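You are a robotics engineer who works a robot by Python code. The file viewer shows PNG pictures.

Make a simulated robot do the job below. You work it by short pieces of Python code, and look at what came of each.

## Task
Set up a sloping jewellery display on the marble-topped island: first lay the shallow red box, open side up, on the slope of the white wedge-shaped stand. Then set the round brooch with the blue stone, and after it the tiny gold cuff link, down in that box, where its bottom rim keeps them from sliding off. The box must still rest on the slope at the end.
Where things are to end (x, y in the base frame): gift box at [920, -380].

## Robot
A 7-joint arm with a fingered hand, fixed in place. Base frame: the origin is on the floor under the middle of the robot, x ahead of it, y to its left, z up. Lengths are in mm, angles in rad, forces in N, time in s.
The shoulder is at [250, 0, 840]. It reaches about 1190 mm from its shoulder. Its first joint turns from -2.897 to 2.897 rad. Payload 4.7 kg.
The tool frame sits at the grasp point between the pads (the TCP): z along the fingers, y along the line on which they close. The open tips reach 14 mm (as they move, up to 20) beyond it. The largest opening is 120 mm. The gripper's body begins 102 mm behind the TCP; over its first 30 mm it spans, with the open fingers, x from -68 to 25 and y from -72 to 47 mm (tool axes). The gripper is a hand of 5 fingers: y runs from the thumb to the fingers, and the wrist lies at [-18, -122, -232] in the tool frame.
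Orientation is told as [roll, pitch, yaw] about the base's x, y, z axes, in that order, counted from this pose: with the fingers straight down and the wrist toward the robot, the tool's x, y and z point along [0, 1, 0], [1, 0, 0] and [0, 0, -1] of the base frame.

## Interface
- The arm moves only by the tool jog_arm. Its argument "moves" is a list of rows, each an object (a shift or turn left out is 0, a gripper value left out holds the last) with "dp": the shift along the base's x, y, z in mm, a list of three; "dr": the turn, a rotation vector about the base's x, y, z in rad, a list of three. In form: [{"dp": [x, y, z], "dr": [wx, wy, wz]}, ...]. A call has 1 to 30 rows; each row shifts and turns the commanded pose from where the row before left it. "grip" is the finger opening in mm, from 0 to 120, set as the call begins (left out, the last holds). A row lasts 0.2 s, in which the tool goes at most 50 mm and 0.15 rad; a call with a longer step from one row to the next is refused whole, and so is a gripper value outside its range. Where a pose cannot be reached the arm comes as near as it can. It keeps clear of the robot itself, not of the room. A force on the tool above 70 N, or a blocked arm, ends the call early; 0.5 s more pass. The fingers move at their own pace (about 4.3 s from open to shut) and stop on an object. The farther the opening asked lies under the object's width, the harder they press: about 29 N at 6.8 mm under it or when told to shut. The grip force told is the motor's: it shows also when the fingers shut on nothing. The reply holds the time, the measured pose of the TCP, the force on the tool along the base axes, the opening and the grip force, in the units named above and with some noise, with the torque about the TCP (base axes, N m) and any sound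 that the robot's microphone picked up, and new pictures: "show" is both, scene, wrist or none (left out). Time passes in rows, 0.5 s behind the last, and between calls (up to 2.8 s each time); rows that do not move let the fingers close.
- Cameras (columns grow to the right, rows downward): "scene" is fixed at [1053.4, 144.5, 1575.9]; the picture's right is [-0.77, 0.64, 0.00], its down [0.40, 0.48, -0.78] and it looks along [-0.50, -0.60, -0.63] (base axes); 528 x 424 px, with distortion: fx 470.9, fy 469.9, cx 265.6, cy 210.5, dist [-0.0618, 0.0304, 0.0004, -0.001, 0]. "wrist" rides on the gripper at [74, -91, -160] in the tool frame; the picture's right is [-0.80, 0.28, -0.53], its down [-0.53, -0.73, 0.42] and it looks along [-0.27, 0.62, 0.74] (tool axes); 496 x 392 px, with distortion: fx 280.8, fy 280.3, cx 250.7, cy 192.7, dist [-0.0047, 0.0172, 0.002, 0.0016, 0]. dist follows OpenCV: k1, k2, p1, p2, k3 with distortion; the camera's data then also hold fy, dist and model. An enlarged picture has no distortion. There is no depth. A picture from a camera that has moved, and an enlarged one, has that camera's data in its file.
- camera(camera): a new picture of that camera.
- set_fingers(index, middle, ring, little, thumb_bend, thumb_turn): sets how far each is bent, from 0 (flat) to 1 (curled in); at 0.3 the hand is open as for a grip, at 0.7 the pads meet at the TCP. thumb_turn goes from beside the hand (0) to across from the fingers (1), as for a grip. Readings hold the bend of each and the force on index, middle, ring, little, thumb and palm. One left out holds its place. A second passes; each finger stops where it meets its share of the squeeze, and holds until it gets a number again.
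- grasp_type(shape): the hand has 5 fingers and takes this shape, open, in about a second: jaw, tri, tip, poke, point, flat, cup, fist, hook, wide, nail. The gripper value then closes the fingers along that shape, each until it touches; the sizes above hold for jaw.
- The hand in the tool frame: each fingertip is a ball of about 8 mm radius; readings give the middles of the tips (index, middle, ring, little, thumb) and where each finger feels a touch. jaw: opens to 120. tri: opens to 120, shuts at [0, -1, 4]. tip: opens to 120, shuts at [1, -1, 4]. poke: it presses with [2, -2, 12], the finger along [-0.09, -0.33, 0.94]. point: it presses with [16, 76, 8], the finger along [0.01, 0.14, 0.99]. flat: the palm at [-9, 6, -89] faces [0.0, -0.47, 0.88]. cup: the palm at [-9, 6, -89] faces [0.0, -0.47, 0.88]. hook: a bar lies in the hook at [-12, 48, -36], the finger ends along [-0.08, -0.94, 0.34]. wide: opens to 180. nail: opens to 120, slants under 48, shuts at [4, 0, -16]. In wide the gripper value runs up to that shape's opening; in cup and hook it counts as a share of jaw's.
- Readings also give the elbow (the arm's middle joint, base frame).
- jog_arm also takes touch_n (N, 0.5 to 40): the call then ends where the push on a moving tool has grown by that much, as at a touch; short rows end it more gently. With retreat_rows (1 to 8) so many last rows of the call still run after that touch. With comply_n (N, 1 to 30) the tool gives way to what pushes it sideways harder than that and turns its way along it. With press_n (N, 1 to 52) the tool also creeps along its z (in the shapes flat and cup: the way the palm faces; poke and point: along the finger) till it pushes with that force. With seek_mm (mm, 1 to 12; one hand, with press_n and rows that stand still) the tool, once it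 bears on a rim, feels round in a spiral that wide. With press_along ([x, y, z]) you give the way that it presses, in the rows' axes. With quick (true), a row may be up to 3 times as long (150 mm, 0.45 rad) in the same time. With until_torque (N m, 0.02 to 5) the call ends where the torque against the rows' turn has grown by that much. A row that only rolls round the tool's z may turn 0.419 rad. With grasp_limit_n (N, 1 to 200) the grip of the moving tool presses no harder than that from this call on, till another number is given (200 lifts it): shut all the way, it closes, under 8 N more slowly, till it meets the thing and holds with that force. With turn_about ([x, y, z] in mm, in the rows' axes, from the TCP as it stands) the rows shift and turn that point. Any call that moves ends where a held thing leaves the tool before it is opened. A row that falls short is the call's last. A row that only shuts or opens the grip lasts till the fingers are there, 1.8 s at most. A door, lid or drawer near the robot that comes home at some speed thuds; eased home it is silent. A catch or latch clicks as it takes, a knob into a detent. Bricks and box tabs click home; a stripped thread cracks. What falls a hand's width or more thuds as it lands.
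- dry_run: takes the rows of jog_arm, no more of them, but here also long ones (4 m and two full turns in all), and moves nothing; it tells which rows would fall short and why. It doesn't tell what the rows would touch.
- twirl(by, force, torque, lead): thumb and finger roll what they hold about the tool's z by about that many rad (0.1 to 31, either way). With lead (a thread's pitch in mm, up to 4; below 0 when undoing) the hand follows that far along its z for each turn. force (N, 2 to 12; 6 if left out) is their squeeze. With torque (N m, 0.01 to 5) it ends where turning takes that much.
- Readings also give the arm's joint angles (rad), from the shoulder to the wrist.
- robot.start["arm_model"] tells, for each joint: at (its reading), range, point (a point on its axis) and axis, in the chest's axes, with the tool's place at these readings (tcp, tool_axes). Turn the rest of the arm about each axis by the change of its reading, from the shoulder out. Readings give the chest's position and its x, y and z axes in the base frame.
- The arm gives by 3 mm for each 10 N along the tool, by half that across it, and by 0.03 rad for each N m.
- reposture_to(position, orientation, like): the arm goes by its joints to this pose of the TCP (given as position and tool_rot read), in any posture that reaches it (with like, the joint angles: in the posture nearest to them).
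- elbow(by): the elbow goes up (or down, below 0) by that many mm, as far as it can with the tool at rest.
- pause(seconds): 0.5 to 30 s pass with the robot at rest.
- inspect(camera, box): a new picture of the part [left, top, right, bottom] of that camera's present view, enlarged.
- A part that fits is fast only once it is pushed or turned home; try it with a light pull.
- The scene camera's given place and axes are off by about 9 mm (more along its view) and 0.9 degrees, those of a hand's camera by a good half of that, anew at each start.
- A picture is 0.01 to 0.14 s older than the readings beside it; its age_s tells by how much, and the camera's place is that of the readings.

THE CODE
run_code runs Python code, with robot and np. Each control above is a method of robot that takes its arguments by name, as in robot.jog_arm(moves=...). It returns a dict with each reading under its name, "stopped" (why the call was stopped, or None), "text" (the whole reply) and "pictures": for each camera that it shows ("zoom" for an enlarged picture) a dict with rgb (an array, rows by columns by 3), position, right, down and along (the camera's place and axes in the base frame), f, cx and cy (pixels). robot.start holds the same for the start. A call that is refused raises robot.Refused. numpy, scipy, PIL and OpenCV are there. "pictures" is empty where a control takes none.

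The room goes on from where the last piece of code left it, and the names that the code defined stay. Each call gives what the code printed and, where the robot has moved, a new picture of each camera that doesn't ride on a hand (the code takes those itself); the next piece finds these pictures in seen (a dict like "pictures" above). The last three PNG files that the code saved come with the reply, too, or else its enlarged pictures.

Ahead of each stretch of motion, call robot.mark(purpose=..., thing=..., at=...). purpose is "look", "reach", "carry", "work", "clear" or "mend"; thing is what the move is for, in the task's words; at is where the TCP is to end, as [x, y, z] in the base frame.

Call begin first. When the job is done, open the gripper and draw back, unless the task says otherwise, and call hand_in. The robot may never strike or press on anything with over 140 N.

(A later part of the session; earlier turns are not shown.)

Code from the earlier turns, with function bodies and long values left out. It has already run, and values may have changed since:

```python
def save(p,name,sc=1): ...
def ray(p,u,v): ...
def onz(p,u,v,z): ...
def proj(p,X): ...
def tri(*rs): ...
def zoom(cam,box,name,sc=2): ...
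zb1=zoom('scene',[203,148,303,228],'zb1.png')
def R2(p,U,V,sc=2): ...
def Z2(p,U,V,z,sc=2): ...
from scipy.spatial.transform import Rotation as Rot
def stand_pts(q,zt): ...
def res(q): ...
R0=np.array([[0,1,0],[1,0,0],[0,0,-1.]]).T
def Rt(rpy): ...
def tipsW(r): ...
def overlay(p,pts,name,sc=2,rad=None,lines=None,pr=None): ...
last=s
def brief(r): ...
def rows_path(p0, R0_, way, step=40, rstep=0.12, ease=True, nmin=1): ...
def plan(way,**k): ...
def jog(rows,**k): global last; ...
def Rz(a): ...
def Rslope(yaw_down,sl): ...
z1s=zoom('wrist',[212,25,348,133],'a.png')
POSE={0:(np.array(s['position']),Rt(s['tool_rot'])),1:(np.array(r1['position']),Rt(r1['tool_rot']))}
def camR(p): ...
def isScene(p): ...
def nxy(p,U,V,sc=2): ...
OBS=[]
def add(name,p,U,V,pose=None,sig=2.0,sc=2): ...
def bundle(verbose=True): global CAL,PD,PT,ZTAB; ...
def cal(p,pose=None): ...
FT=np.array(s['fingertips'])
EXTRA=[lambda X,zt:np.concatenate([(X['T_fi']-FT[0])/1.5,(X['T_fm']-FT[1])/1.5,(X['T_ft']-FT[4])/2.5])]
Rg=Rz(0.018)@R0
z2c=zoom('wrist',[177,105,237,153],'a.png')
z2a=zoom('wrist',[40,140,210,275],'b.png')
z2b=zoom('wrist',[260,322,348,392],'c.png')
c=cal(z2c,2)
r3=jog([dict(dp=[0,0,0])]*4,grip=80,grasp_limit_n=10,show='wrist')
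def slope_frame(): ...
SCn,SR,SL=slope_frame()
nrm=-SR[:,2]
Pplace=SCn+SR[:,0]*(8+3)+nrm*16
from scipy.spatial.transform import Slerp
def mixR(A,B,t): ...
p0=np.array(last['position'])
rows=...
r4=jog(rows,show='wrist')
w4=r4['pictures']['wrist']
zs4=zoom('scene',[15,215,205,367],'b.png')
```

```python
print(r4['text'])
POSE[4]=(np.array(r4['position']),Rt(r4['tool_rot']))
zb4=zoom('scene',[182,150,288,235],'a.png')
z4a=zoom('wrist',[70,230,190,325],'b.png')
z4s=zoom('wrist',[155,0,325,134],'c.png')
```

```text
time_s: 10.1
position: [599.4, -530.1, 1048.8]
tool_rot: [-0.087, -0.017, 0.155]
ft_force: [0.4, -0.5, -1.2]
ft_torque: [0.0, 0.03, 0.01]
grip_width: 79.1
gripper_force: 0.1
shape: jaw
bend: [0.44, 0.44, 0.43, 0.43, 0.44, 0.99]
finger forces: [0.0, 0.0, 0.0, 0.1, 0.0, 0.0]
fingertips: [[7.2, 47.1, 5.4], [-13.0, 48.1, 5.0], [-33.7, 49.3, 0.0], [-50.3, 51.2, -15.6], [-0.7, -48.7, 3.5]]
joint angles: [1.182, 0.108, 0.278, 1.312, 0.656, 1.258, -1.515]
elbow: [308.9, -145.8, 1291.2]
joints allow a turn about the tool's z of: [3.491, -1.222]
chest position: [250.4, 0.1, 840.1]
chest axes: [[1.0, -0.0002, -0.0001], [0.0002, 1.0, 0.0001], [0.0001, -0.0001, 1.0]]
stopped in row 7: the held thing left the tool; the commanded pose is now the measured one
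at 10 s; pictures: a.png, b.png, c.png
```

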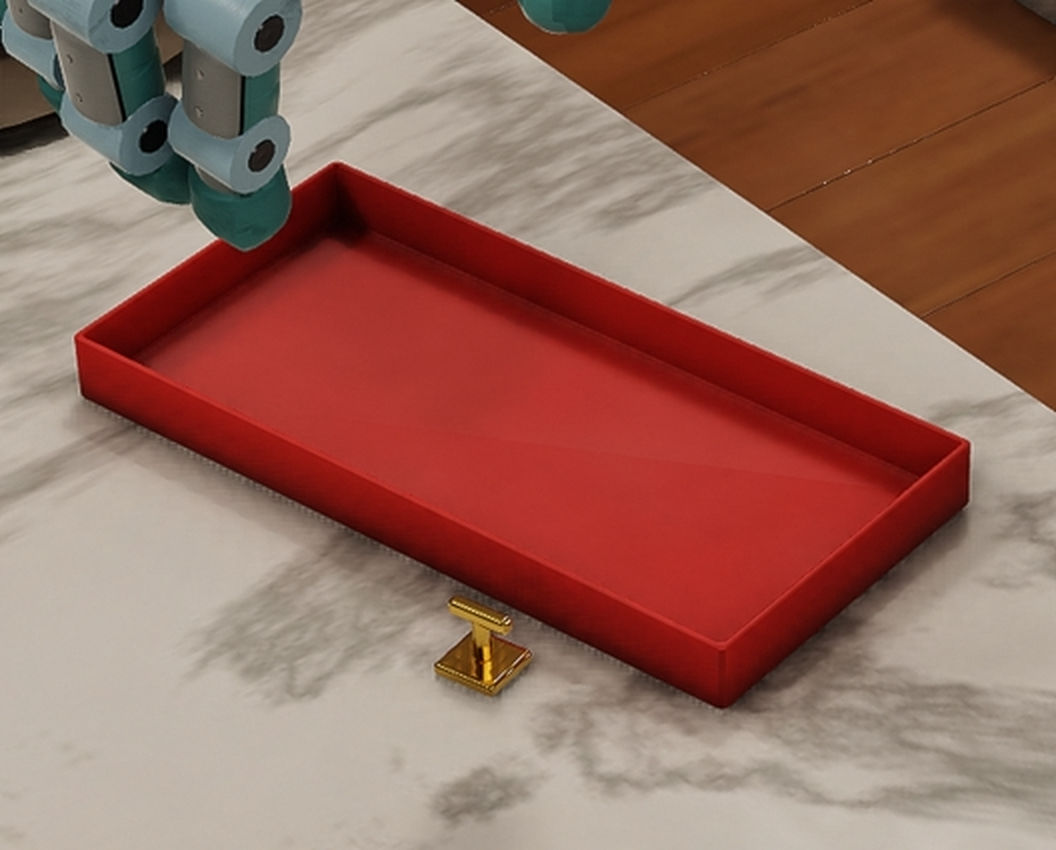

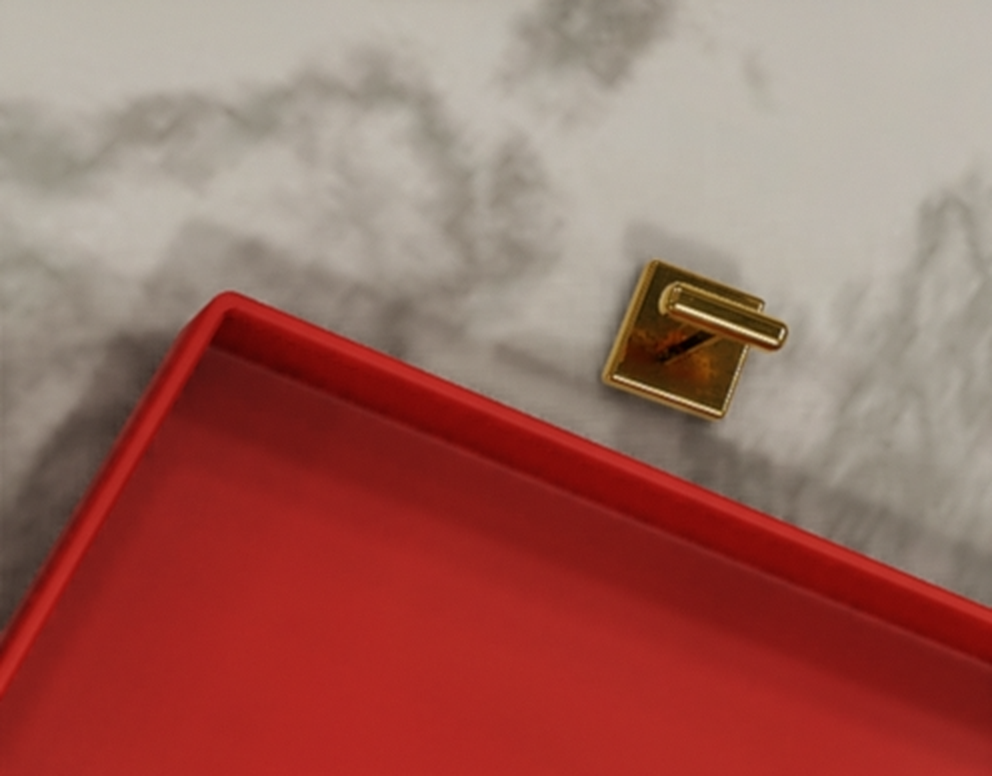

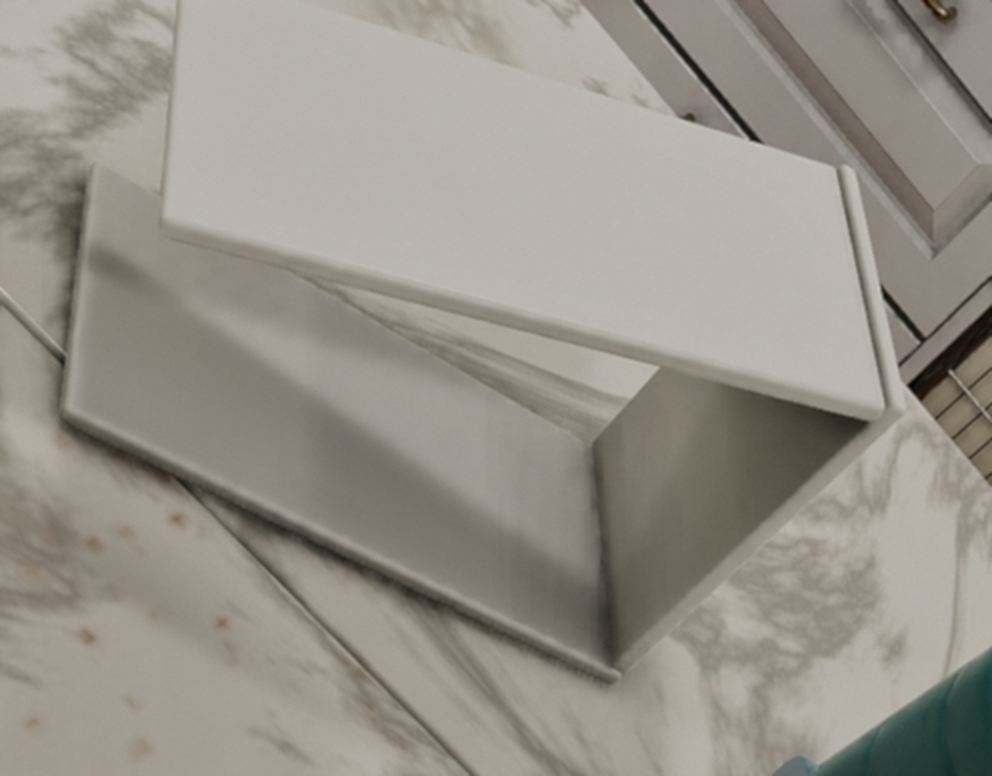

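```python
print('cuff now',Z2(cal(zb4),481,614,PT['cuffbar'][2]),PT['cuffbar'])
add('cuffbar',z4a,724,316,4,sig=3);add('cuffbase',z4a,685,339,4,sig=4)
add('box2A',z4a,227,291,4,sig=3);add('box2A',zb4,723,646)
for n,(U,V) in dict(hn=(836,167),hf=(884,410),lf=(164,219),bfn=(92,165),bff=(64,409)).items(): add(n,z4s,U,V,4,sig=2.5)
for n,l in {'P_s1':[(zs4,965,401,None),(z4s,177,519,4),(z1s,253,647,1)],'P_s2':[(zs4,845,294,None),(z4s,221,623,4),(z1s,317,741,1)],'P_s3':[(zs4,1031,344,None),(z4s,88,636,4)]}.items():
    for p,U,V,k in l: add(n,p,U,V,k,sig=1.5)
OBS=[o for o in OBS if o['n']!='P_corner']
e=bundle()
cb=cal(zb4);zt_=ZTAB+17.8
BX=np.array([Z2(cb,U,V,zt_) for U,V in[(723,646),(74,335),(334,161),(971,441)]]);print(BX,BX.mean(0))
d=BX[0]-BX[1]+BX[3]-BX[2];print(np.arctan2(d[1],d[0])-np.pi/2,np.linalg.norm(d)/2)
```

```text
cuff now [ 598.43  -512.881  916.743] [ 598.662 -512.725  916.743]
cost 174.00433318164048 n 78 {'scene': array([ 1.42 ,  7.569,  4.939, -3.231,  1.448, -3.477]), 'wrist': array([ 1.324,  4.557,  3.123,  3.636, -1.145,  0.025])} [2.533 2.273 1.767 2.223 2.687 2.734 1.139 1.151 1.254 2.429 2.481 2.482] ZT 923.5545161341876 1.6758397239524532
{0: array([ 0.113, -0.203,  0.09 ,  0.973,  0.374,  0.37 ]), 1: array([ 0.112,  0.452, -0.064, -0.855,  0.016,  0.29 ]), 2: array([-0.299, -0.43 , -0.001,  0.626, -0.511,  0.249]), 4: array([ 0.112,  0.308,  0.014, -0.535,  0.054, -0.907])}
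P_s1 [ 809.514 -381.087  923.669] [1.9 1.4 1.7] [32.3 23.6  2. ]
P_s2 [ 797.767 -413.678  923.539] [1.7 1.3 1.7] [43.1  0.4 17.7]
P_s3 [ 763.38  -398.125  923.524] [1.5 1.3 1.7] [19.1  0.6]
P_seam [ 857.423 -155.941  923.486] [2.2 2.1 1.7] [ 0.8 16.3]
T_fi [ 7.778 67.918  3.262] [1.  1.1 1.1] [0.5 0.4 0.5]
T_fm [-12.788  69.106   5.234] [1.  1.1 1.1] [0.8 0.2 0.5]
T_ft [ -0.245 -70.917   2.808] [1.3 1.4 1.4] [0.4 0.2 0.9]
T_idip [ 17.393  60.595 -15.504] [1.  1.  1.1] [0.6 0.6 0.6]
T_ipip [ 19.893  50.527 -44.175] [1.  1.1 1. ] [0.1 0.3 0.1]
T_mdip [ -3.804  76.184 -15.89 ] [1.5 1.9 1.6] [0. 0.]
T_mpip [ -2.389  75.031 -50.724] [1.5 1.8 1.5] [0.3 0.3]
T_tip [ 12.289 -62.856 -23.472] [1.1 1.1 1.2] [0.7 0.5 0.3]
bff [ 831.584 -347.699  907.326] [1.4 1.3 1.6] [2.8 0.7 0.6]
bfn [ 913.98  -295.161  907.232] [1.5 1.4 1.8] [0.3 0.6 1. ]
box2A [ 567.135 -466.373  920.51 ] [1.2 1.1 1.3] [0.  0.1]
boxA [ 530.505 -488.051  920.071] [1.2 1.1 1.2] [0.5 0.5 0.2 0.7]
boxAb [ 530.467 -488.224  902.264] [1.3 1.3 1.3] [0.4 0.5 0.8]
boxB [ 533.98  -680.587  919.645] [1.3 1.6 1.4] [0.6 0.2 0.4]
boxC [ 440.374 -682.974  918.884] [1.4 1.6 1.5] [0.2 0.6]
boxD [ 438.061 -489.129  919.388] [1.3 1.2 1.4] [0.1 0.2]
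boxDb [ 437.272 -489.468  901.698] [1.3 1.2 1.4] [0. 0.]
cuffbar [ 598.681 -511.89   917.036] [1.2 1.1 1.2] [0.2 0.5 0.5 1. ]
cuffbase [ 598.735 -512.116  904.722] [1.2 1.2 1.2] [0.3 1.  1.7 0.2 1.6]
hf [ 924.991 -493.955 1024.557] [1.3 1.5 1.7] [0.6 0.3 0.7]
hn [1008.311 -440.248 1024.737] [1.4 1.6 1.9] [1.1 0.8 0.5]
lf [ 831.164 -346.817  967.419] [1.3 1.3 1.5] [0.3 1.1 1. ]
ln [ 913.666 -294.549  968.163] [1.5 1.4 1.8] [0.7 0.8]
stone [ 514.445 -343.209  913.795] [1.3 1.1 1.2] [0.1 0.1]
[[ 582.779 -446.586  941.355]
 [ 626.599 -627.698  941.355]
 [ 539.761 -648.205  941.355]
 [ 495.712 -466.888  941.355]] [ 561.213 -547.344  941.355]
0.2378557705719928 186.46434843002086
at 10 s; pictures: none, as the robot has not moved
```

```python
OBS=[o for o in OBS if not o['n'].startswith('P_')]
EXTRA=EXTRA[:1]
EXTRA=[lambda X,zt:np.concatenate([(X['T_fi']-FT[0])/1.5,(X['T_fm']-FT[1])/1.5,(X['T_ft']-FT[4])/2.5,[(X['boxAb'][2]-zt-.3)/.5,(X['boxDb'][2]-zt-.3)/.5]])]
e=bundle()
cb=cal(zb4);zt_=PT['box2A'][2]
BX=np.array([Z2(cb,U,V,zt_) for U,V in[(723,646),(74,335),(334,161),(971,441)]]);print(BX,BX.mean(0))
d=BX[0]-BX[1]+BX[3]-BX[2];yb=np.arctan2(d[1],d[0])-np.pi/2;print(yb,np.linalg.norm(d)/2)
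Rg=Rz(yb)@R0;print('cuff in tool',Rg.T@(PT['cuffbase']-BX.mean(0)))
for p,k,l in[(zs4,None,[(965,401),(845,294),(1031,344)]),(z4s,4,[(177,519),(221,623),(88,636)]),(z1s,1,[(253,647),(317,741)])]:
    print([Z2(cal(p,k),U,V,ZTAB) for U,V in l])
```

```text
cost 18.998023821794884 n 68 {'scene': array([ 2.702,  7.798,  5.585, -2.906,  0.141, -4.059]), 'wrist': array([ 1.393,  4.373,  3.508,  2.461, -1.332, -0.91 ])} [2.533 2.218 1.773 2.16  2.686 2.663 1.136 1.146 1.254 2.367 2.434 2.46 ] ZT 901.6952676756092 1.3219387612117492
{0: array([ 0.115, -0.217,  0.115,  1.114,  0.207,  0.432]), 1: array([ 0.069,  0.391, -0.095, -0.86 , -0.084,  0.155]), 2: array([-0.264, -0.455, -0.028,  0.626, -0.436,  0.27 ]), 4: array([ 0.119,  0.403,  0.051, -0.738,  0.236, -0.91 ])}
T_fi [ 7.796 67.838  3.277] [1.  1.1 1.1] [0.5 0.4 0.5]
T_fm [-12.751  69.045   5.248] [1.  1.1 1.1] [0.9 0.2 0.5]
T_ft [ -0.329 -70.763   2.771] [1.3 1.4 1.4] [0.3 0.2 0.8]
T_idip [ 17.411  60.504 -15.478] [1.  1.  1.1] [0.5 0.6 0.5]
T_ipip [ 19.928  50.459 -44.123] [1.  1.1 1. ] [0.2 0.3 0.1]
T_mdip [ -3.632  76.245 -15.981] [1.5 1.9 1.6] [0. 0.]
T_mpip [ -2.212  75.079 -50.758] [1.5 1.8 1.5] [0.2 0.3]
T_tip [ 12.257 -62.64  -23.517] [1.1 1.1 1.2] [0.7 0.5 0.3]
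bff [ 831.277 -348.056  906.835] [1.4 1.3 1.6] [2.4 1.  0.2]
bfn [ 913.457 -295.439  906.56 ] [1.5 1.4 1.7] [0.1 0.3 0.3]
box2A [ 567.089 -466.751  920.416] [1.2 1.1 1.3] [0.2 0.4]
boxA [ 530.465 -488.262  920.011] [1.2 1.1 1.2] [0.6 0.5 0.3 0.6]
boxAb [ 530.405 -488.498  902.081] [1.2 1.2 1.3] [0.4 0.6 0.9]
boxB [ 534.037 -680.893  919.554] [1.3 1.6 1.4] [0.6 0.2 0.3]
boxC [ 440.576 -683.207  918.847] [1.4 1.6 1.5] [0.2 0.4]
boxD [ 438.169 -489.369  919.463] [1.3 1.2 1.4] [0.1 0.3]
boxDb [ 437.355 -489.719  901.909] [1.3 1.2 1.3] [0.1 0.2]
cuffbar [ 598.601 -512.127  916.923] [1.2 1.1 1.2] [0.2 0.5 0.3 0.6]
cuffbase [ 598.631 -512.326  904.609] [1.2 1.2 1.2] [0.3 1.  1.6 0.2 1.3]
hf [ 924.687 -494.044 1024.012] [1.3 1.5 1.7] [0.7 0.6 0.7]
hn [1007.945 -440.38  1024.029] [1.4 1.6 1.9] [1.  0.4 0.7]
lf [ 830.733 -347.075  966.911] [1.3 1.3 1.5] [0.1 1.  1.2]
ln [ 913.065 -294.633  967.584] [1.5 1.4 1.7] [0.7 0.8]
stone [ 514.278 -343.408  913.799] [1.2 1.1 1.2] [0.1 0. ]
[[ 566.971 -466.55   920.416]
 [ 612.43  -653.685  920.416]
 [ 522.744 -674.998  920.416]
 [ 477.061 -487.649  920.416]] [ 544.801 -570.721  920.416]
0.2387378644127649 192.7075720326145
cuff in tool [44.009 66.112 15.806]
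[array([ 782.761, -395.867,  901.695]), array([ 788.314, -466.159,  901.695]), array([ 750.651, -403.441,  901.695])]
[array([ 837.937, -383.443,  901.695]), array([ 821.176, -410.467,  901.695]), array([ 784.477, -393.702,  901.695])]
[array([ 837.918, -383.936,  901.695]), array([ 821.769, -411.319,  901.695])]
at 10 s; pictures: none, as the robot has not moved
```

```python
Bc=BX.mean(0);G=Bc+Rg[:,0]*2
robot.mark(purpose='mend',thing='shallow red box',at=[round(G[0]),round(G[1]),915])
r5=jog(plan([([G[0]+6,G[1]+4,985],Rg),([G[0],G[1],940],Rg)],step=30),grip=110)
print(tipsW(r5))
assert r5['grip_width']>107
r5=jog(plan([([G[0],G[1],917],Rg)],step=6,ease=False)+[dict(dp=[0,0,-1])]*6,touch_n=2,show='wrist');print(r5['text']);save(r5['pictures']['wrist'],'a.png',2)
zb5=zoom('scene',[182,150,288,235],'b.png')
```

```text
{'stopped': None, 'time_s': 12.0, 'position': [544.7, -571.0, 939.7], 'tool_rot': [-0.001, 0.003, 0.241], 'ft_force': [-0.6, 0.7, 0.6], 'ft_torque': [-0.02, 0.0, -0.01], 'grip_width': 110.4, 'gripper_force': 0.1, 'finger forces': [0.0, 0.0, 0.0, 0.0, 0.0, 0.0], 'fingertips': [[6.8, 63.3, 4.9], [-12.7, 62.7, 4.8], [-33.7, 64.2, 0.7], [-51.0, 61.9, -20.3], [0.2, -65.0, 3.9]], 'joint angles': [1.286, 0.211, 0.349, 1.316, 0.672, 1.3, -1.724]}
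{"joints allow a turn about the tool's z of": [4.014, -1.396]}
[[ 604.534 -549.297  934.603]
 [ 608.606 -568.376  934.725]
 [ 615.086 -588.404  938.841]
 [ 617.038 -605.718  959.865]
 [ 481.521 -586.326  935.995]]
{'stopped': "stopped in row 10: the force on the tool changed by as much as was asked; the commanded pose now lies on the row's line, as far along as the tool got", 'time_s': 14.7, 'position': [543.8, -568.6, 914.8], 'tool_rot': [-0.002, 0.001, 0.241], 'ft_force': [0.3, 0.5, 1.3], 'ft_torque': [0.02, -0.06, 0.03], 'grip_width': 110.0, 'gripper_force': 0.1, 'finger forces': [0.0, 1.0, 0.0, 0.0, 0.0, 0.0], 'fingertips': [[6.8, 63.3, 4.9], [-12.7, 62.7, 4.8], [-33.7, 64.2, 0.7], [-51.0, 61.9, -20.3], [0.2, -65.0, 3.9]], 'joint angles': [1.286, 0.206, 0.377, 1.347, 0.684, 1.26, -1.761]}
{'touch': [None, [-9.2, 65.1, 13.5], None, None, None], "joints allow a turn about the tool's z of": [1.222, -1.571], 'stopped in row 10': "the force on the tool changed by as much as was asked; the commanded pose now lies on the row's line, as far along as the tool got"}
time_s: 14.7
position: [543.8, -568.6, 914.8]
tool_rot: [-0.002, 0.001, 0.241]
ft_force: [0.3, 0.5, 1.3]
ft_torque: [0.02, -0.06, 0.03]
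grip_width: 110.0
gripper_force: 0.1
shape: jaw
bend: [0.33, 0.33, 0.34, 0.34, 0.33, 0.98]
finger forces: [0.0, 1.0, 0.0, 0.0, 0.0, 0.0]
fingertips: [[6.8, 63.3, 4.9], [-12.7, 62.7, 4.8], [-33.7, 64.2, 0.7], [-51.0, 61.9, -20.3], [0.2, -65.0, 3.9]]
touch: [-, [-9.2, 65.1, 13.5], -, -, -]
joint angles: [1.286, 0.206, 0.377, 1.347, 0.684, 1.26, -1.761]
elbow: [311.0, -212.8, 1257.1]
joints allow a turn about the tool's z of: [1.222, -1.571]
chest position: [250.5, 0.2, 840.1]
chest axes: [[1.0, 0.0, -0.0001], [0.0, 1.0, 0.0001], [0.0001, -0.0001, 1.0]]
stopped in row 10: the force on the tool changed by as much as was asked; the commanded pose now lies on the row's line, as far along as the tool got
at 15 s; pictures: scene, a.png, b.png
```

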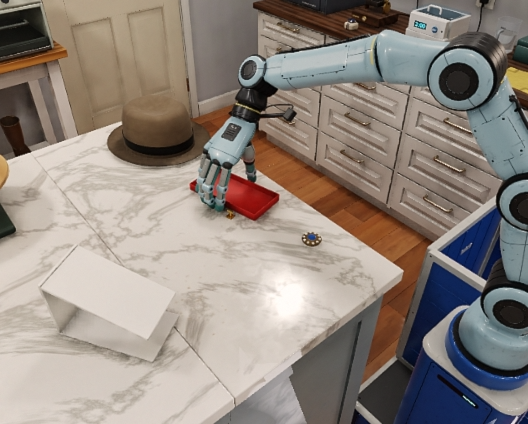

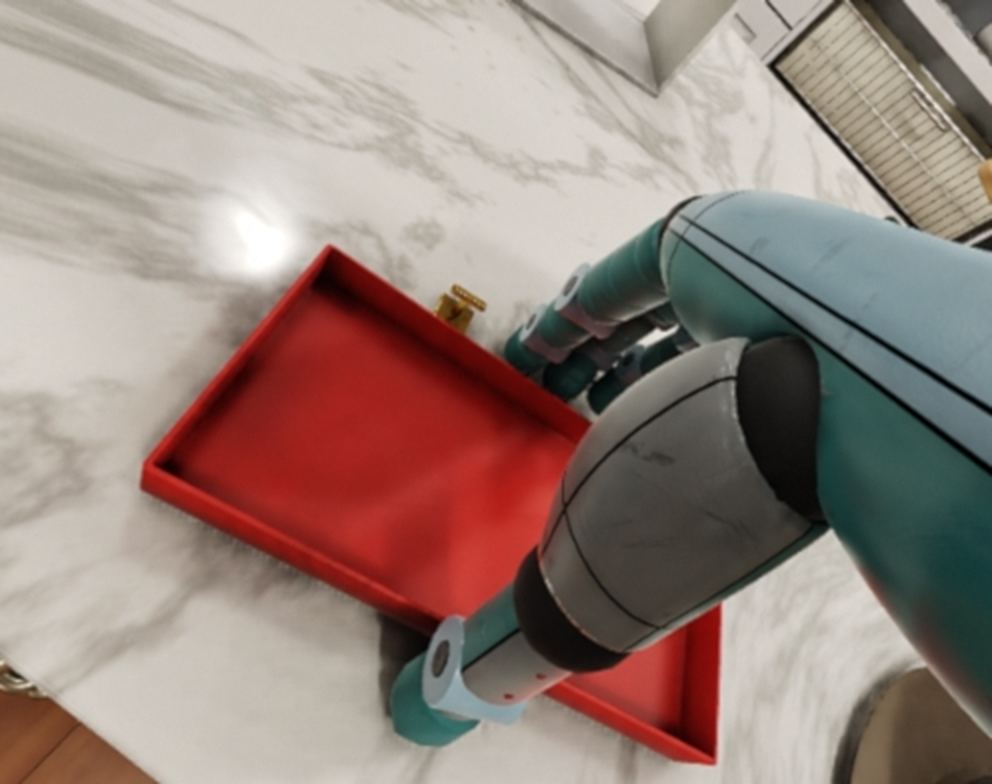

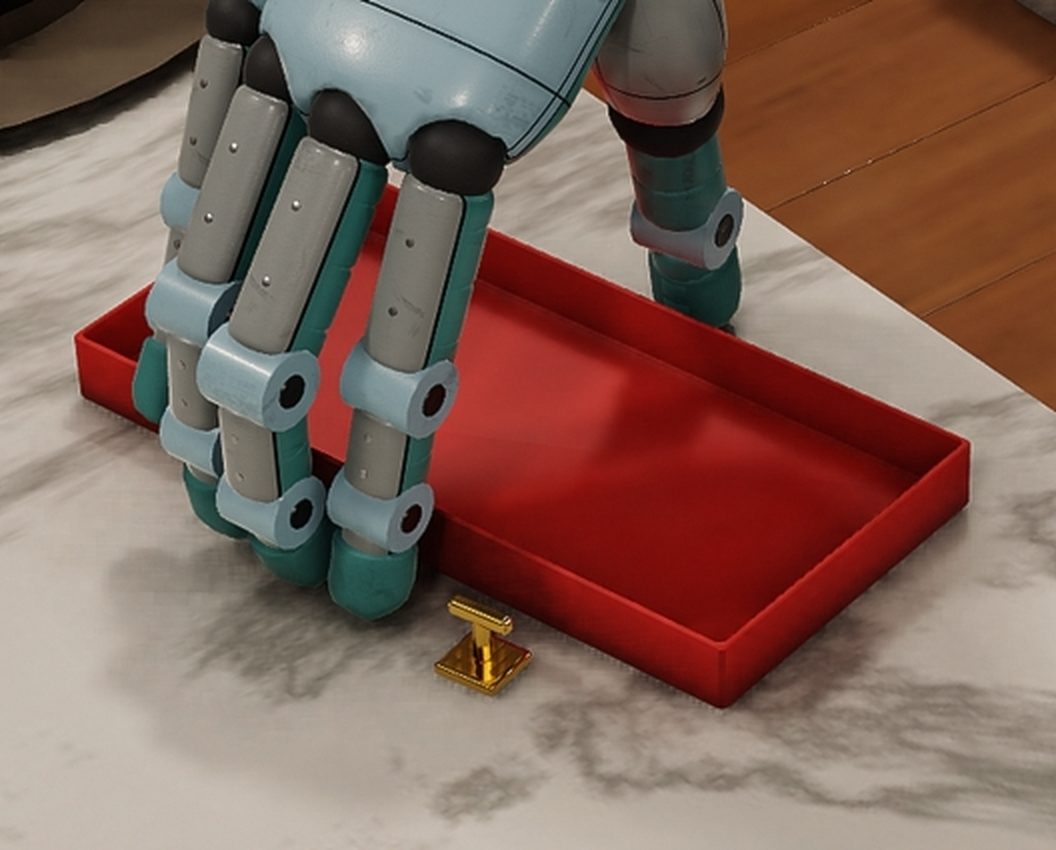

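```python
Z=dict(dp=[0,0,0])
r6=jog([dict(dp=[0,0,.5])]+[Z]*4,grip=75,grasp_limit_n=18,show='wrist');save(r6['pictures']['wrist'],'a.png',2)
robot.mark(purpose='carry',thing='shallow red box',at=Pplace.round().tolist())
r7=jog([dict(dp=[0,0,d]) for d in(3,6,8,8,5)]+[Z]*2,show='wrist');save(r7['pictures']['wrist'],'b.png',2)
zb7=zoom('scene',[182,142,288,227],'c.png')
```

```text
{'stopped': None, 'time_s': 16.4, 'position': [544.0, -568.6, 914.9], 'tool_rot': [-0.002, 0.001, 0.241], 'ft_force': [1.0, 1.0, 1.4], 'ft_torque': [0.05, -0.06, -0.02], 'grip_width': 88.2, 'gripper_force': 17.8, 'finger forces': [8.7, 5.5, 2.8, 0.1, 15.6, 0.1], 'fingertips': [[7.3, 52.2, 4.8], [-12.7, 53.2, 4.0], [-33.2, 52.3, -0.4], [-50.4, 46.3, -12.9], [0.3, -52.8, 3.8]], 'joint angles': [1.286, 0.206, 0.377, 1.347, 0.684, 1.26, -1.761]}
{'mean force': [0.24, 0.06, 1.08], 'touch': [[6.4, 45.6, 5.2], [-12.0, 47.6, 7.1], [-32.6, 46.8, 0.8], None, [0.4, -45.9, 4.4]], "joints allow a turn about the tool's z of": [1.222, -1.571]}
{'stopped': None, 'time_s': 18.0, 'position': [544.3, -567.4, 944.5], 'tool_rot': [-0.002, 0.003, 0.241], 'ft_force': [-0.2, 0.1, -0.4], 'ft_torque': [-0.02, 0.01, -0.03], 'grip_width': 88.1, 'gripper_force': 18.0, 'finger forces': [8.3, 4.7, 2.7, 0.1, 15.7, 0.0], 'fingertips': [[7.3, 52.2, 4.8], [-12.6, 51.6, 4.5], [-33.2, 52.3, -0.4], [-50.4, 46.3, -12.9], [0.3, -52.8, 3.8]], 'joint angles': [1.285, 0.206, 0.347, 1.316, 0.67, 1.306, -1.719]}
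{'mean force': [0.43, -0.03, -0.63], 'touch': [[7.5, 46.6, 4.9], [-13.0, 45.5, 5.4], [-31.7, 46.6, -0.5], None, [-0.2, -46.4, 3.5]], "joints allow a turn about the tool's z of": [4.014, -1.396]}
at 18 s; pictures: scene, a.png, b.png, c.png
```

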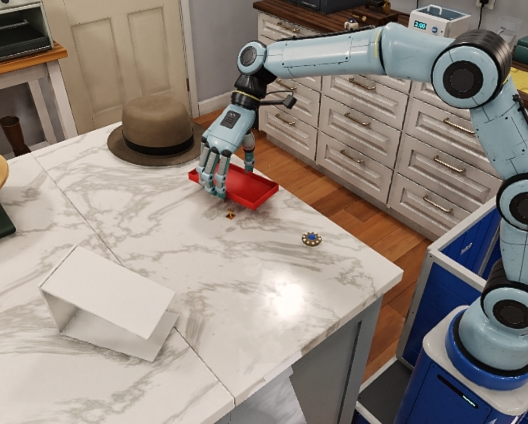

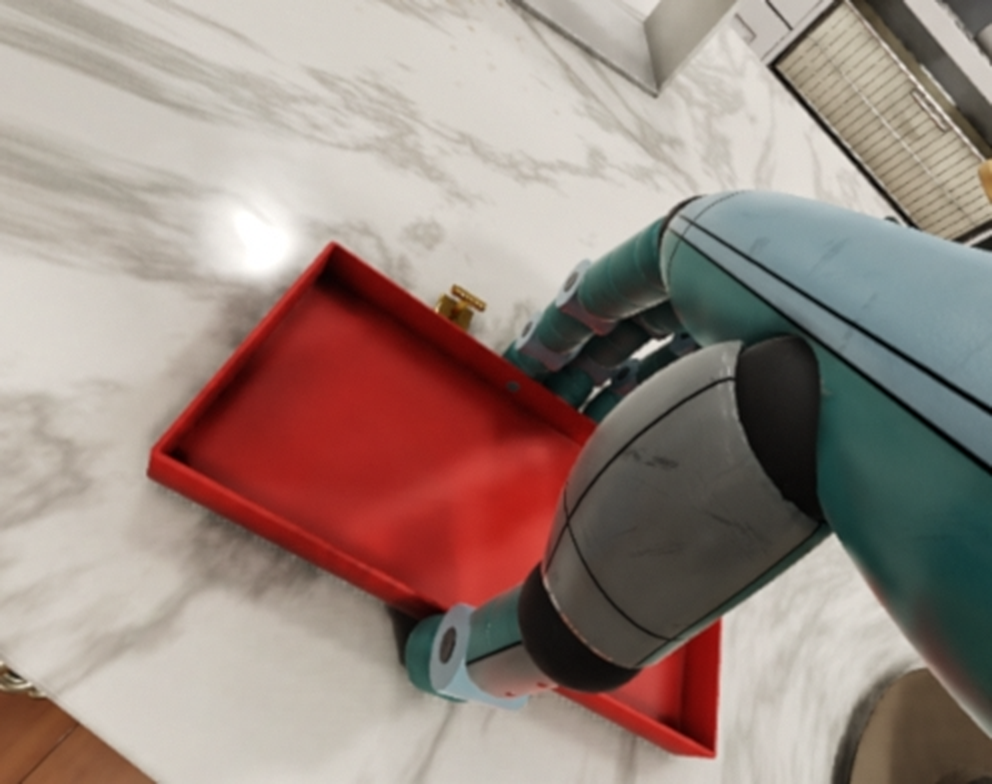

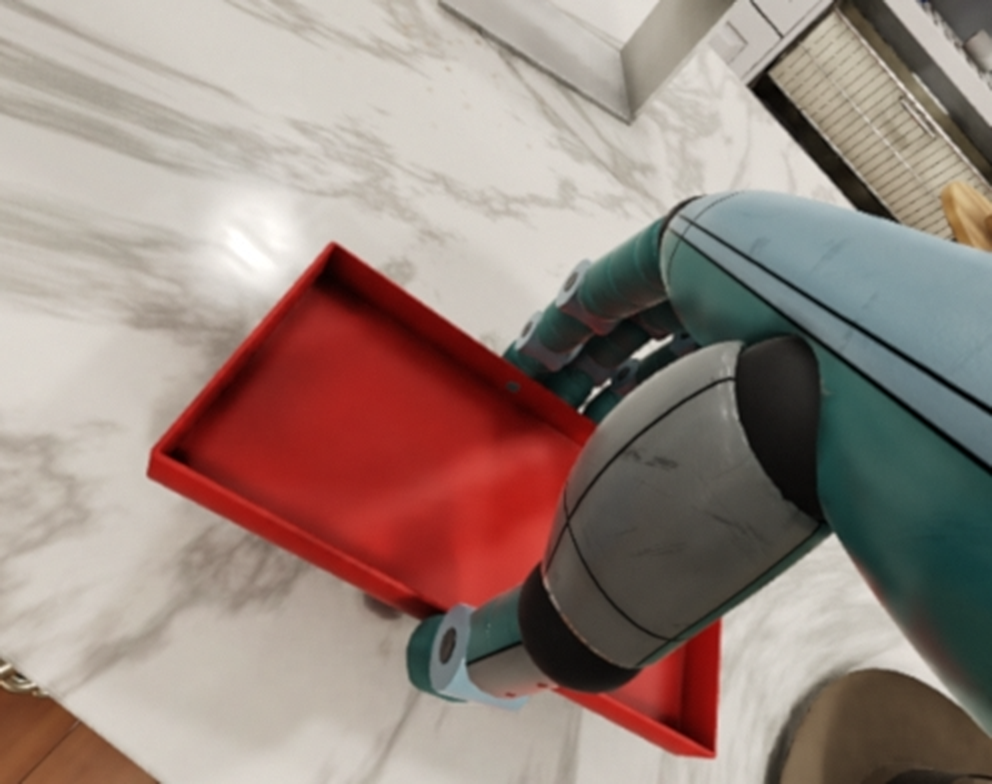

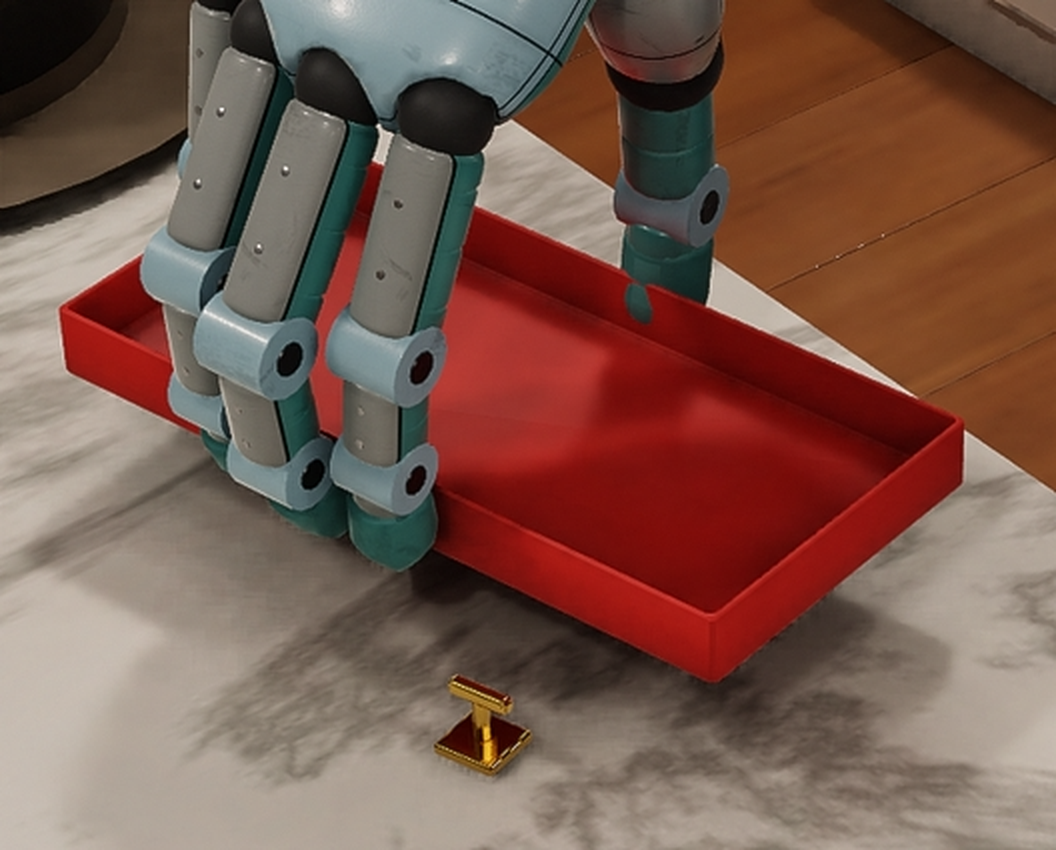

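```python
P7=np.array(r7['position']);R7=Rt(r7['tool_rot']);w7=cal(r7['pictures']['wrist']);c7=cal(zb7)
for a,b in[((332,241),(713,615)),((152,450),(963,421))]:
    X,m=tri(R2(w7,*a),R2(c7,*b));print(R7.T@(X-P7),m)
zr=P7[2]+4.4
Bt=np.array([R7.T@(Z2(w7,U,V,zr)-P7) for U,V in[(332,241),(152,450),(714,756)]]);print(Bt,(Bt[0]+Bt[2])/2)
print(np.array([R7.T@(Z2(c7,U,V,zr)-P7) for U,V in[(713,615),(963,421),(60,307)]]))
SCn,SR,SL=slope_frame();nrm=-SR[:,2]
Pplace=SCn+SR[:,0]*(8+3)+nrm*13.3;print(Pplace)
p0=np.array(last['position'])
rows=plan([([580,-548,990],mixR(Rg,SR,.1)),([700,-485,1058],mixR(Rg,SR,.5)),([830,-417,1068],mixR(Rg,SR,.92)),(Pplace+nrm*25,SR)],step=22)
print(len(rows))
# clearance of the box over the slope along the path
P=p0.copy();R=R7.copy();g=np.array([[x,y,14] for x in np.linspace(-100,95,14) for y in np.linspace(-62,62,9)])
mn=[]
for rw in rows:
    P=P+rw['dp'];R=Rot.from_rotvec(rw['dr']).as_matrix()@R
    L=(P+g@R.T-SCn)@SR;m=(abs(L[:,0])<115)&(abs(L[:,1])<70)
    mn.append(round(float((-L[m,2]).min()),0) if m.any() else None)
print(mn)
assert min(m for m in mn if m is not None)>20
r8=jog(rows,show='wrist');w8=r8['pictures']['wrist'];save(w8,'a.png',2)
zs8=zoom('scene',[15,205,205,357],'b.png')
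```

```text
[91.456 47.019 -6.802] [np.float64(0.37379231927899964), np.float64(0.37379231927901657)]
[ 93.038 -42.9    -5.924] [np.float64(0.15057332725838699), np.float64(0.15057332725847802)]
[[  92.081   48.69    -4.73 ]
 [  93.399  -42.503   -4.459]
 [-101.662  -46.013   -4.059]] [-4.79   1.339 -4.394]
[[  89.434   45.006   -4.714]
 [  91.768  -44.503   -4.45 ]
 [-102.695   43.396   -4.325]]
[ 911.204 -381.781 1004.87 ]
23
[None, None, None, None, None, None, None, None, None, None, None, None, None, None, None, 58.0, 60.0, 61.0, 56.0, 48.0, 37.0, 29.0, 24.0]
{'stopped': None, 'time_s': 23.0, 'position': [906.7, -374.4, 1028.6], 'tool_rot': [-0.312, -0.012, 0.569], 'ft_force': [-0.6, 0.2, 0.1], 'ft_torque': [0.01, 0.06, -0.01], 'grip_width': 88.1, 'gripper_force': 18.2, 'finger forces': [8.4, 4.6, 2.7, 0.0, 15.7, 0.1], 'fingertips': [[7.3, 52.2, 4.8], [-12.6, 51.6, 4.5], [-33.2, 52.3, -0.4], [-49.8, 46.1, -14.3], [0.3, -52.8, 3.8]], 'joint angles': [0.649, 0.246, 0.288, 1.157, 0.613, 1.014, -1.538]}
{'touch': [[7.3, 45.7, 4.6], [-12.9, 46.5, 5.5], [-32.1, 45.2, 0.5], None, [0.3, -46.5, 3.8]], "joints allow a turn about the tool's z of": [0.873, -1.222]}
at 23 s; pictures: scene, a.png, b.png
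```

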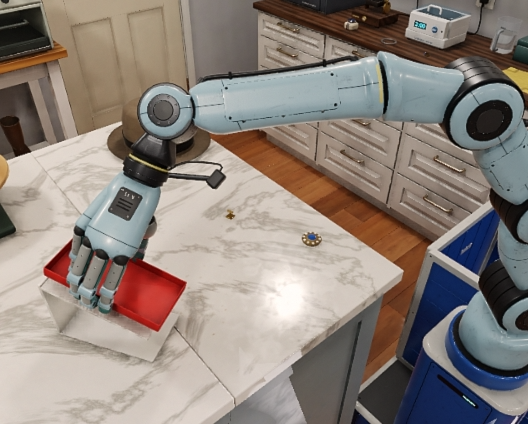

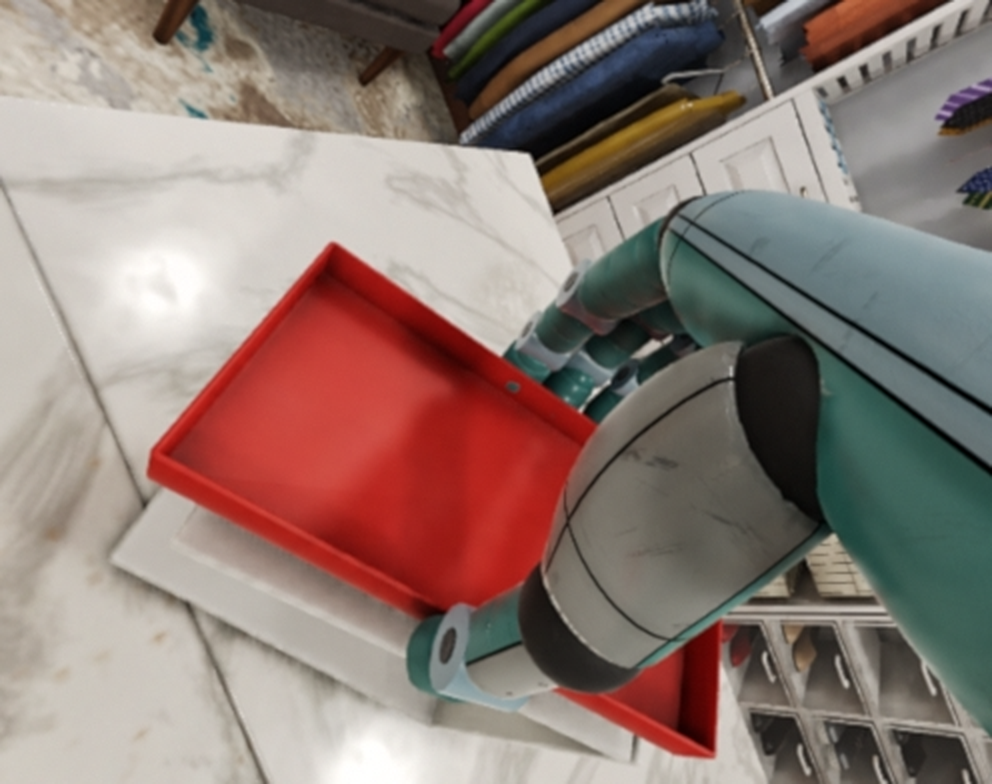

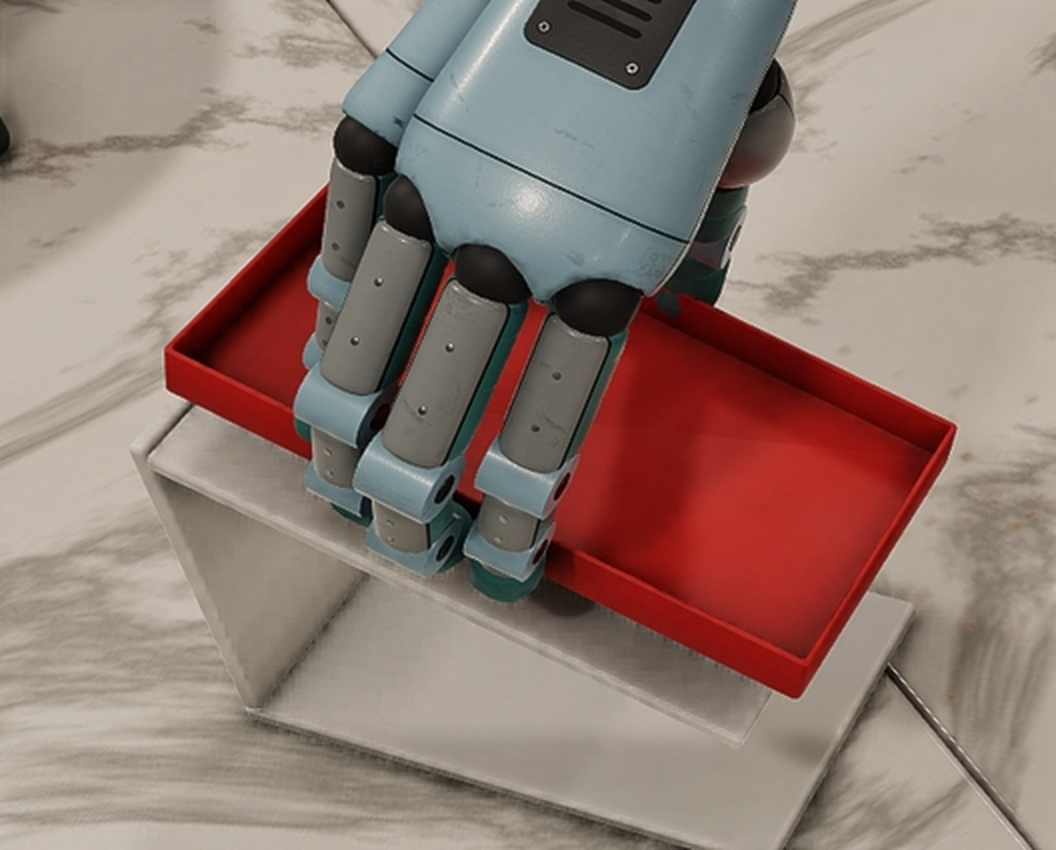

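```python
POSE[7]=(P7,R7);POSE[8]=(np.array(r8['position']),Rt(r8['tool_rot']))
z8a=zoom('wrist',[40,210,150,297],'a.png')
z8b=zoom('wrist',[270,315,368,392],'b.png')
add('T_bA',r7['pictures']['wrist'],332,241,7,sig=1);add('T_bA',zb7,713,615,7);add('T_bA',zs8,806,664,8)
add('T_bD',r7['pictures']['wrist'],152,450,7,sig=1);add('T_bD',zb7,963,421,7);add('T_bD',zs8,958,424,8)
add('T_bB',zb7,60,307,7);add('T_bB',zs8,163,348,8)
```

```text
at 23 s; pictures: a.png, b.png
```

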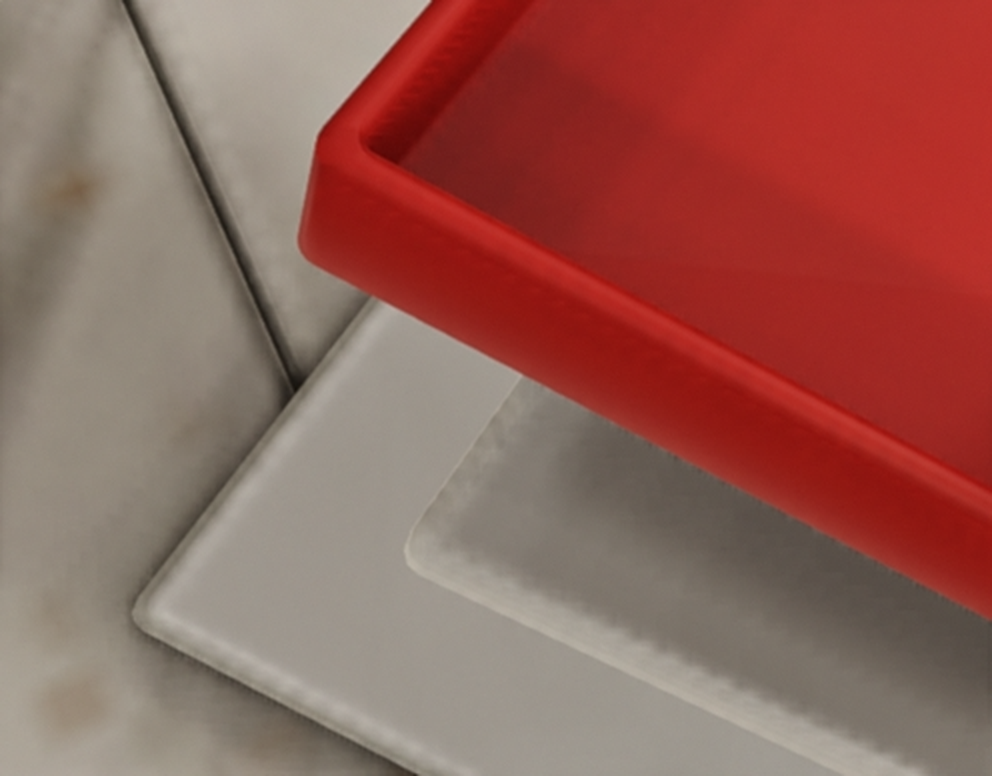

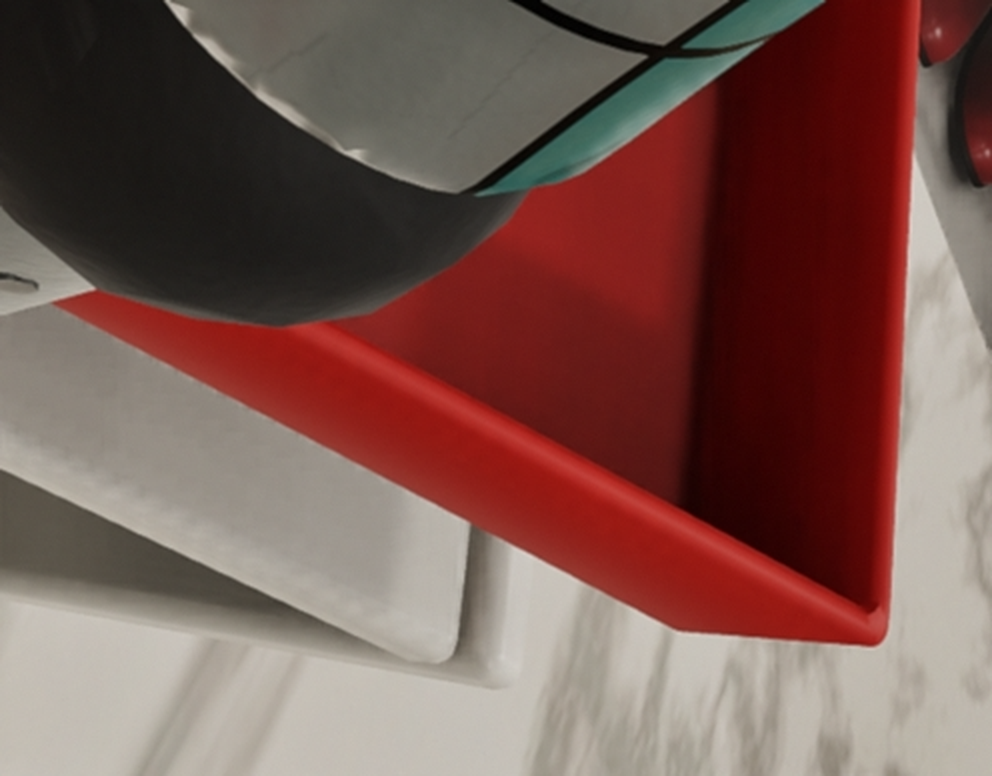

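```python
add('lf',z8a,413,541,8,sig=6);add('bff',z8a,139,606,8,sig=5);add('hf',z8b,453,658,8,sig=6)
EXTRA=[lambda X,zt:np.concatenate([(X['T_fi']-FT[0])/1.5,(X['T_fm']-FT[1])/1.5,(X['T_ft']-FT[4])/2.5,[(X['boxAb'][2]-zt-.3)/.5,(X['boxDb'][2]-zt-.3)/.5,(zt-901.3)/.5,((X['T_bB'][1]+X['T_bD'][1])/2)/.5]])]
e=bundle()
SCn,SR,SL=slope_frame();nrm=-SR[:,2];print(SCn,SR)
P8,R8=POSE[8]
for k in 'ABD': print(k,(P8+R8@PT['T_b'+k]-SCn)@SR)
for k in('hf','hn','lf','ln'): print(k,(PT[k]-SCn)@SR)
```

```text
cost 24.450283389976242 n 79 {'scene': array([ 0.983,  9.334,  4.537, -1.845,  2.15 , -4.991]), 'wrist': array([ 0.974,  4.632,  3.745,  3.24 , -1.585, -0.499])} [1.597 1.127 0.928 1.024 1.449 1.162 0.895 0.813 0.787 1.698 1.56  1.322] ZT 901.3806921695952 0.4669314121729104
{0: array([ 0.201, -0.241,  0.051,  0.843,  0.388,  0.457]), 1: array([ 0.033,  0.397, -0.232, -0.798, -0.151, -0.01 ]), 2: array([-0.315, -0.495, -0.171,  0.655, -0.527,  0.232]), 4: array([ 0.099,  0.357,  0.007, -0.63 ,  0.211, -0.834]), 7: array([ 0.191,  0.118,  0.028, -0.165,  0.254,  0.068]), 8: array([-0.181, -0.008,  0.363,  0.281, -0.268,  0.06 ])}
T_bA [91.606 46.867 -6.327] [0.9 0.7 0.8] [0.5 0.6 0.4]
T_bB [-102.907   43.03    -3.536] [1.5 0.9 1.7] [0.2 0.2]
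T_bD [ 93.089 -43.247  -5.981] [0.9 0.7 0.9] [0.2 0.9 2.4]
T_fi [ 7.924 67.853  3.659] [0.9 0.9 0.8] [0.4 0.4 0.5]
T_fm [-12.639  69.063   5.625] [1.  0.9 0.9] [0.9 0.3 0.4]
T_ft [ -0.025 -70.876   2.843] [1.2 1.2 1.2] [0.4 0.2 0.8]
T_idip [ 17.538  60.522 -15.025] [0.9 0.7 0.7] [0.4 0.7 0.5]
T_ipip [ 20.039  50.446 -43.704] [0.9 0.7 0.7] [0.3 0.6 0.1]
T_mdip [ -3.391  76.514 -15.657] [1.5 1.6 1.4] [0.  0.1]
T_mpip [ -1.974  75.434 -50.51 ] [1.4 1.6 1.3] [0.2 0.3]
T_tip [ 12.547 -62.805 -23.411] [0.9 0.7 0.8] [0.8 0.3 0.3]
bff [ 831.597 -347.311  906.239] [0.9 0.9 1. ] [2.7 0.7 0.  0.4]
bfn [ 914.004 -294.762  906.06 ] [0.9 1.  1. ] [0.1 0.3 0.4]
box2A [ 567.053 -466.366  920.016] [0.8 1.  0.9] [0.2 0.5]
boxA [ 530.413 -487.828  919.615] [0.8 0.9 0.7] [0.6 0.6 0.4 0.7]
boxAb [ 530.355 -487.967  901.793] [0.8 1.  0.6] [0.4 0.6 0.9]
boxB [ 533.985 -680.167  919.306] [0.9 1.3 1. ] [0.3 0.2 0.2]
boxC [ 440.395 -682.462  918.778] [0.9 1.4 1. ] [0.1 0.2]
boxD [ 437.97  -489.     919.275] [0.8 1.  0.9] [0.2 0.4]
boxDb [ 437.169 -489.33   901.649] [0.8 1.  0.6] [0.1 0.3]
cuffbar [ 598.586 -511.711  916.516] [0.8 1.  0.7] [0.2 0.5 0.3 0.6]
cuffbase [ 598.613 -511.885  904.208] [0.8 1.  0.7] [0.3 0.9 1.6 0.2 1.2]
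hf [ 925.224 -493.842 1023.696] [0.9 1.1 0.9] [0.2 0.9 1.  1.3]
hn [1008.67  -439.879 1023.539] [0.9 1.1 1. ] [1.4 0.6 0.8]
lf [ 831.175 -346.474  966.327] [0.8 0.9 0.9] [0.3 0.9 1.2 0.3]
ln [ 913.754 -294.012  967.065] [0.9 1.  1. ] [0.7 0.8]
stone [ 514.202 -342.942  913.456] [0.8 0.9 0.8] [0.2 0.1]
[ 919.706 -393.552  995.157] [[-0.515  0.841  0.168]
 [ 0.799  0.542 -0.261]
 [-0.31   0.    -0.951]]
A [102.88   46.876 -46.101]
B [-91.59   41.716 -42.599]
D [104.994 -43.217 -44.828]
hf [-91.838 -49.687  -0.05 ]
hn [-91.639  49.687   0.05 ]
lf [ 92.154 -48.916   0.253]
ln [91.323 48.916 -0.253]
at 23 s; pictures: none, as the robot has not moved
```

```python
Rn=Rot.from_rotvec(SR@np.array([0,-.011,-.022])).as_matrix()@R8
Pn=P8+SR@np.array([3,.5,20])
robot.mark(purpose='carry',thing='shallow red box',at=(Pn-nrm*6).round().tolist())
rows=plan([(Pn,Rn)],step=5,ease=False)+[dict(dp=(-nrm*1.3).tolist())]*8
r9=jog(rows,touch_n=2,show='wrist');save(r9['pictures']['wrist'],'a.png',2)
print((np.array(r9['position'])-SCn)@SR)
for k in 'ABD': print(k,(np.array(r9['position'])+Rt(r9['tool_rot'])@PT['T_b'+k]-SCn)@SR)
zs9=zoom('scene',[15,215,205,367],'b.png')
```

```text
{'stopped': "stopped in row 13: the force on the tool changed by as much as was asked; the commanded pose now lies on the row's line, as far along as the tool got", 'time_s': 26.1, 'position': [908.5, -378.8, 1003.7], 'tool_rot': [-0.324, 0.004, 0.589], 'ft_force': [0.4, 0.4, 0.5], 'ft_torque': [0.05, 0.05, -0.02], 'grip_width': 88.1, 'gripper_force': 17.7, 'finger forces': [8.1, 4.9, 2.4, 0.0, 15.3, 0.0], 'fingertips': [[7.3, 52.2, 4.8], [-12.7, 52.8, 4.6], [-33.2, 52.3, -0.4], [-50.1, 46.8, -14.2], [0.3, -52.8, 3.8]], 'joint angles': [0.649, 0.251, 0.314, 1.175, 0.62, 0.979, -1.59]}
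{'touch': [[6.9, 45.8, 4.8], [-11.6, 46.0, 3.9], [-32.4, 46.1, 0.6], None, [0.5, -46.4, 3.6]], "joints allow a turn about the tool's z of": [0.873, -1.396], 'stopped in row 13': "the force on the tool changed by as much as was asked; the commanded pose now lies on the row's line, as far along as the tool got"}
[ 14.908  -1.429 -13.852]
A [107.348  43.867 -19.453]
B [-87.218  43.337 -18.331]
D [107.297 -46.259 -18.974]
at 26 s; pictures: scene, a.png, b.png
```

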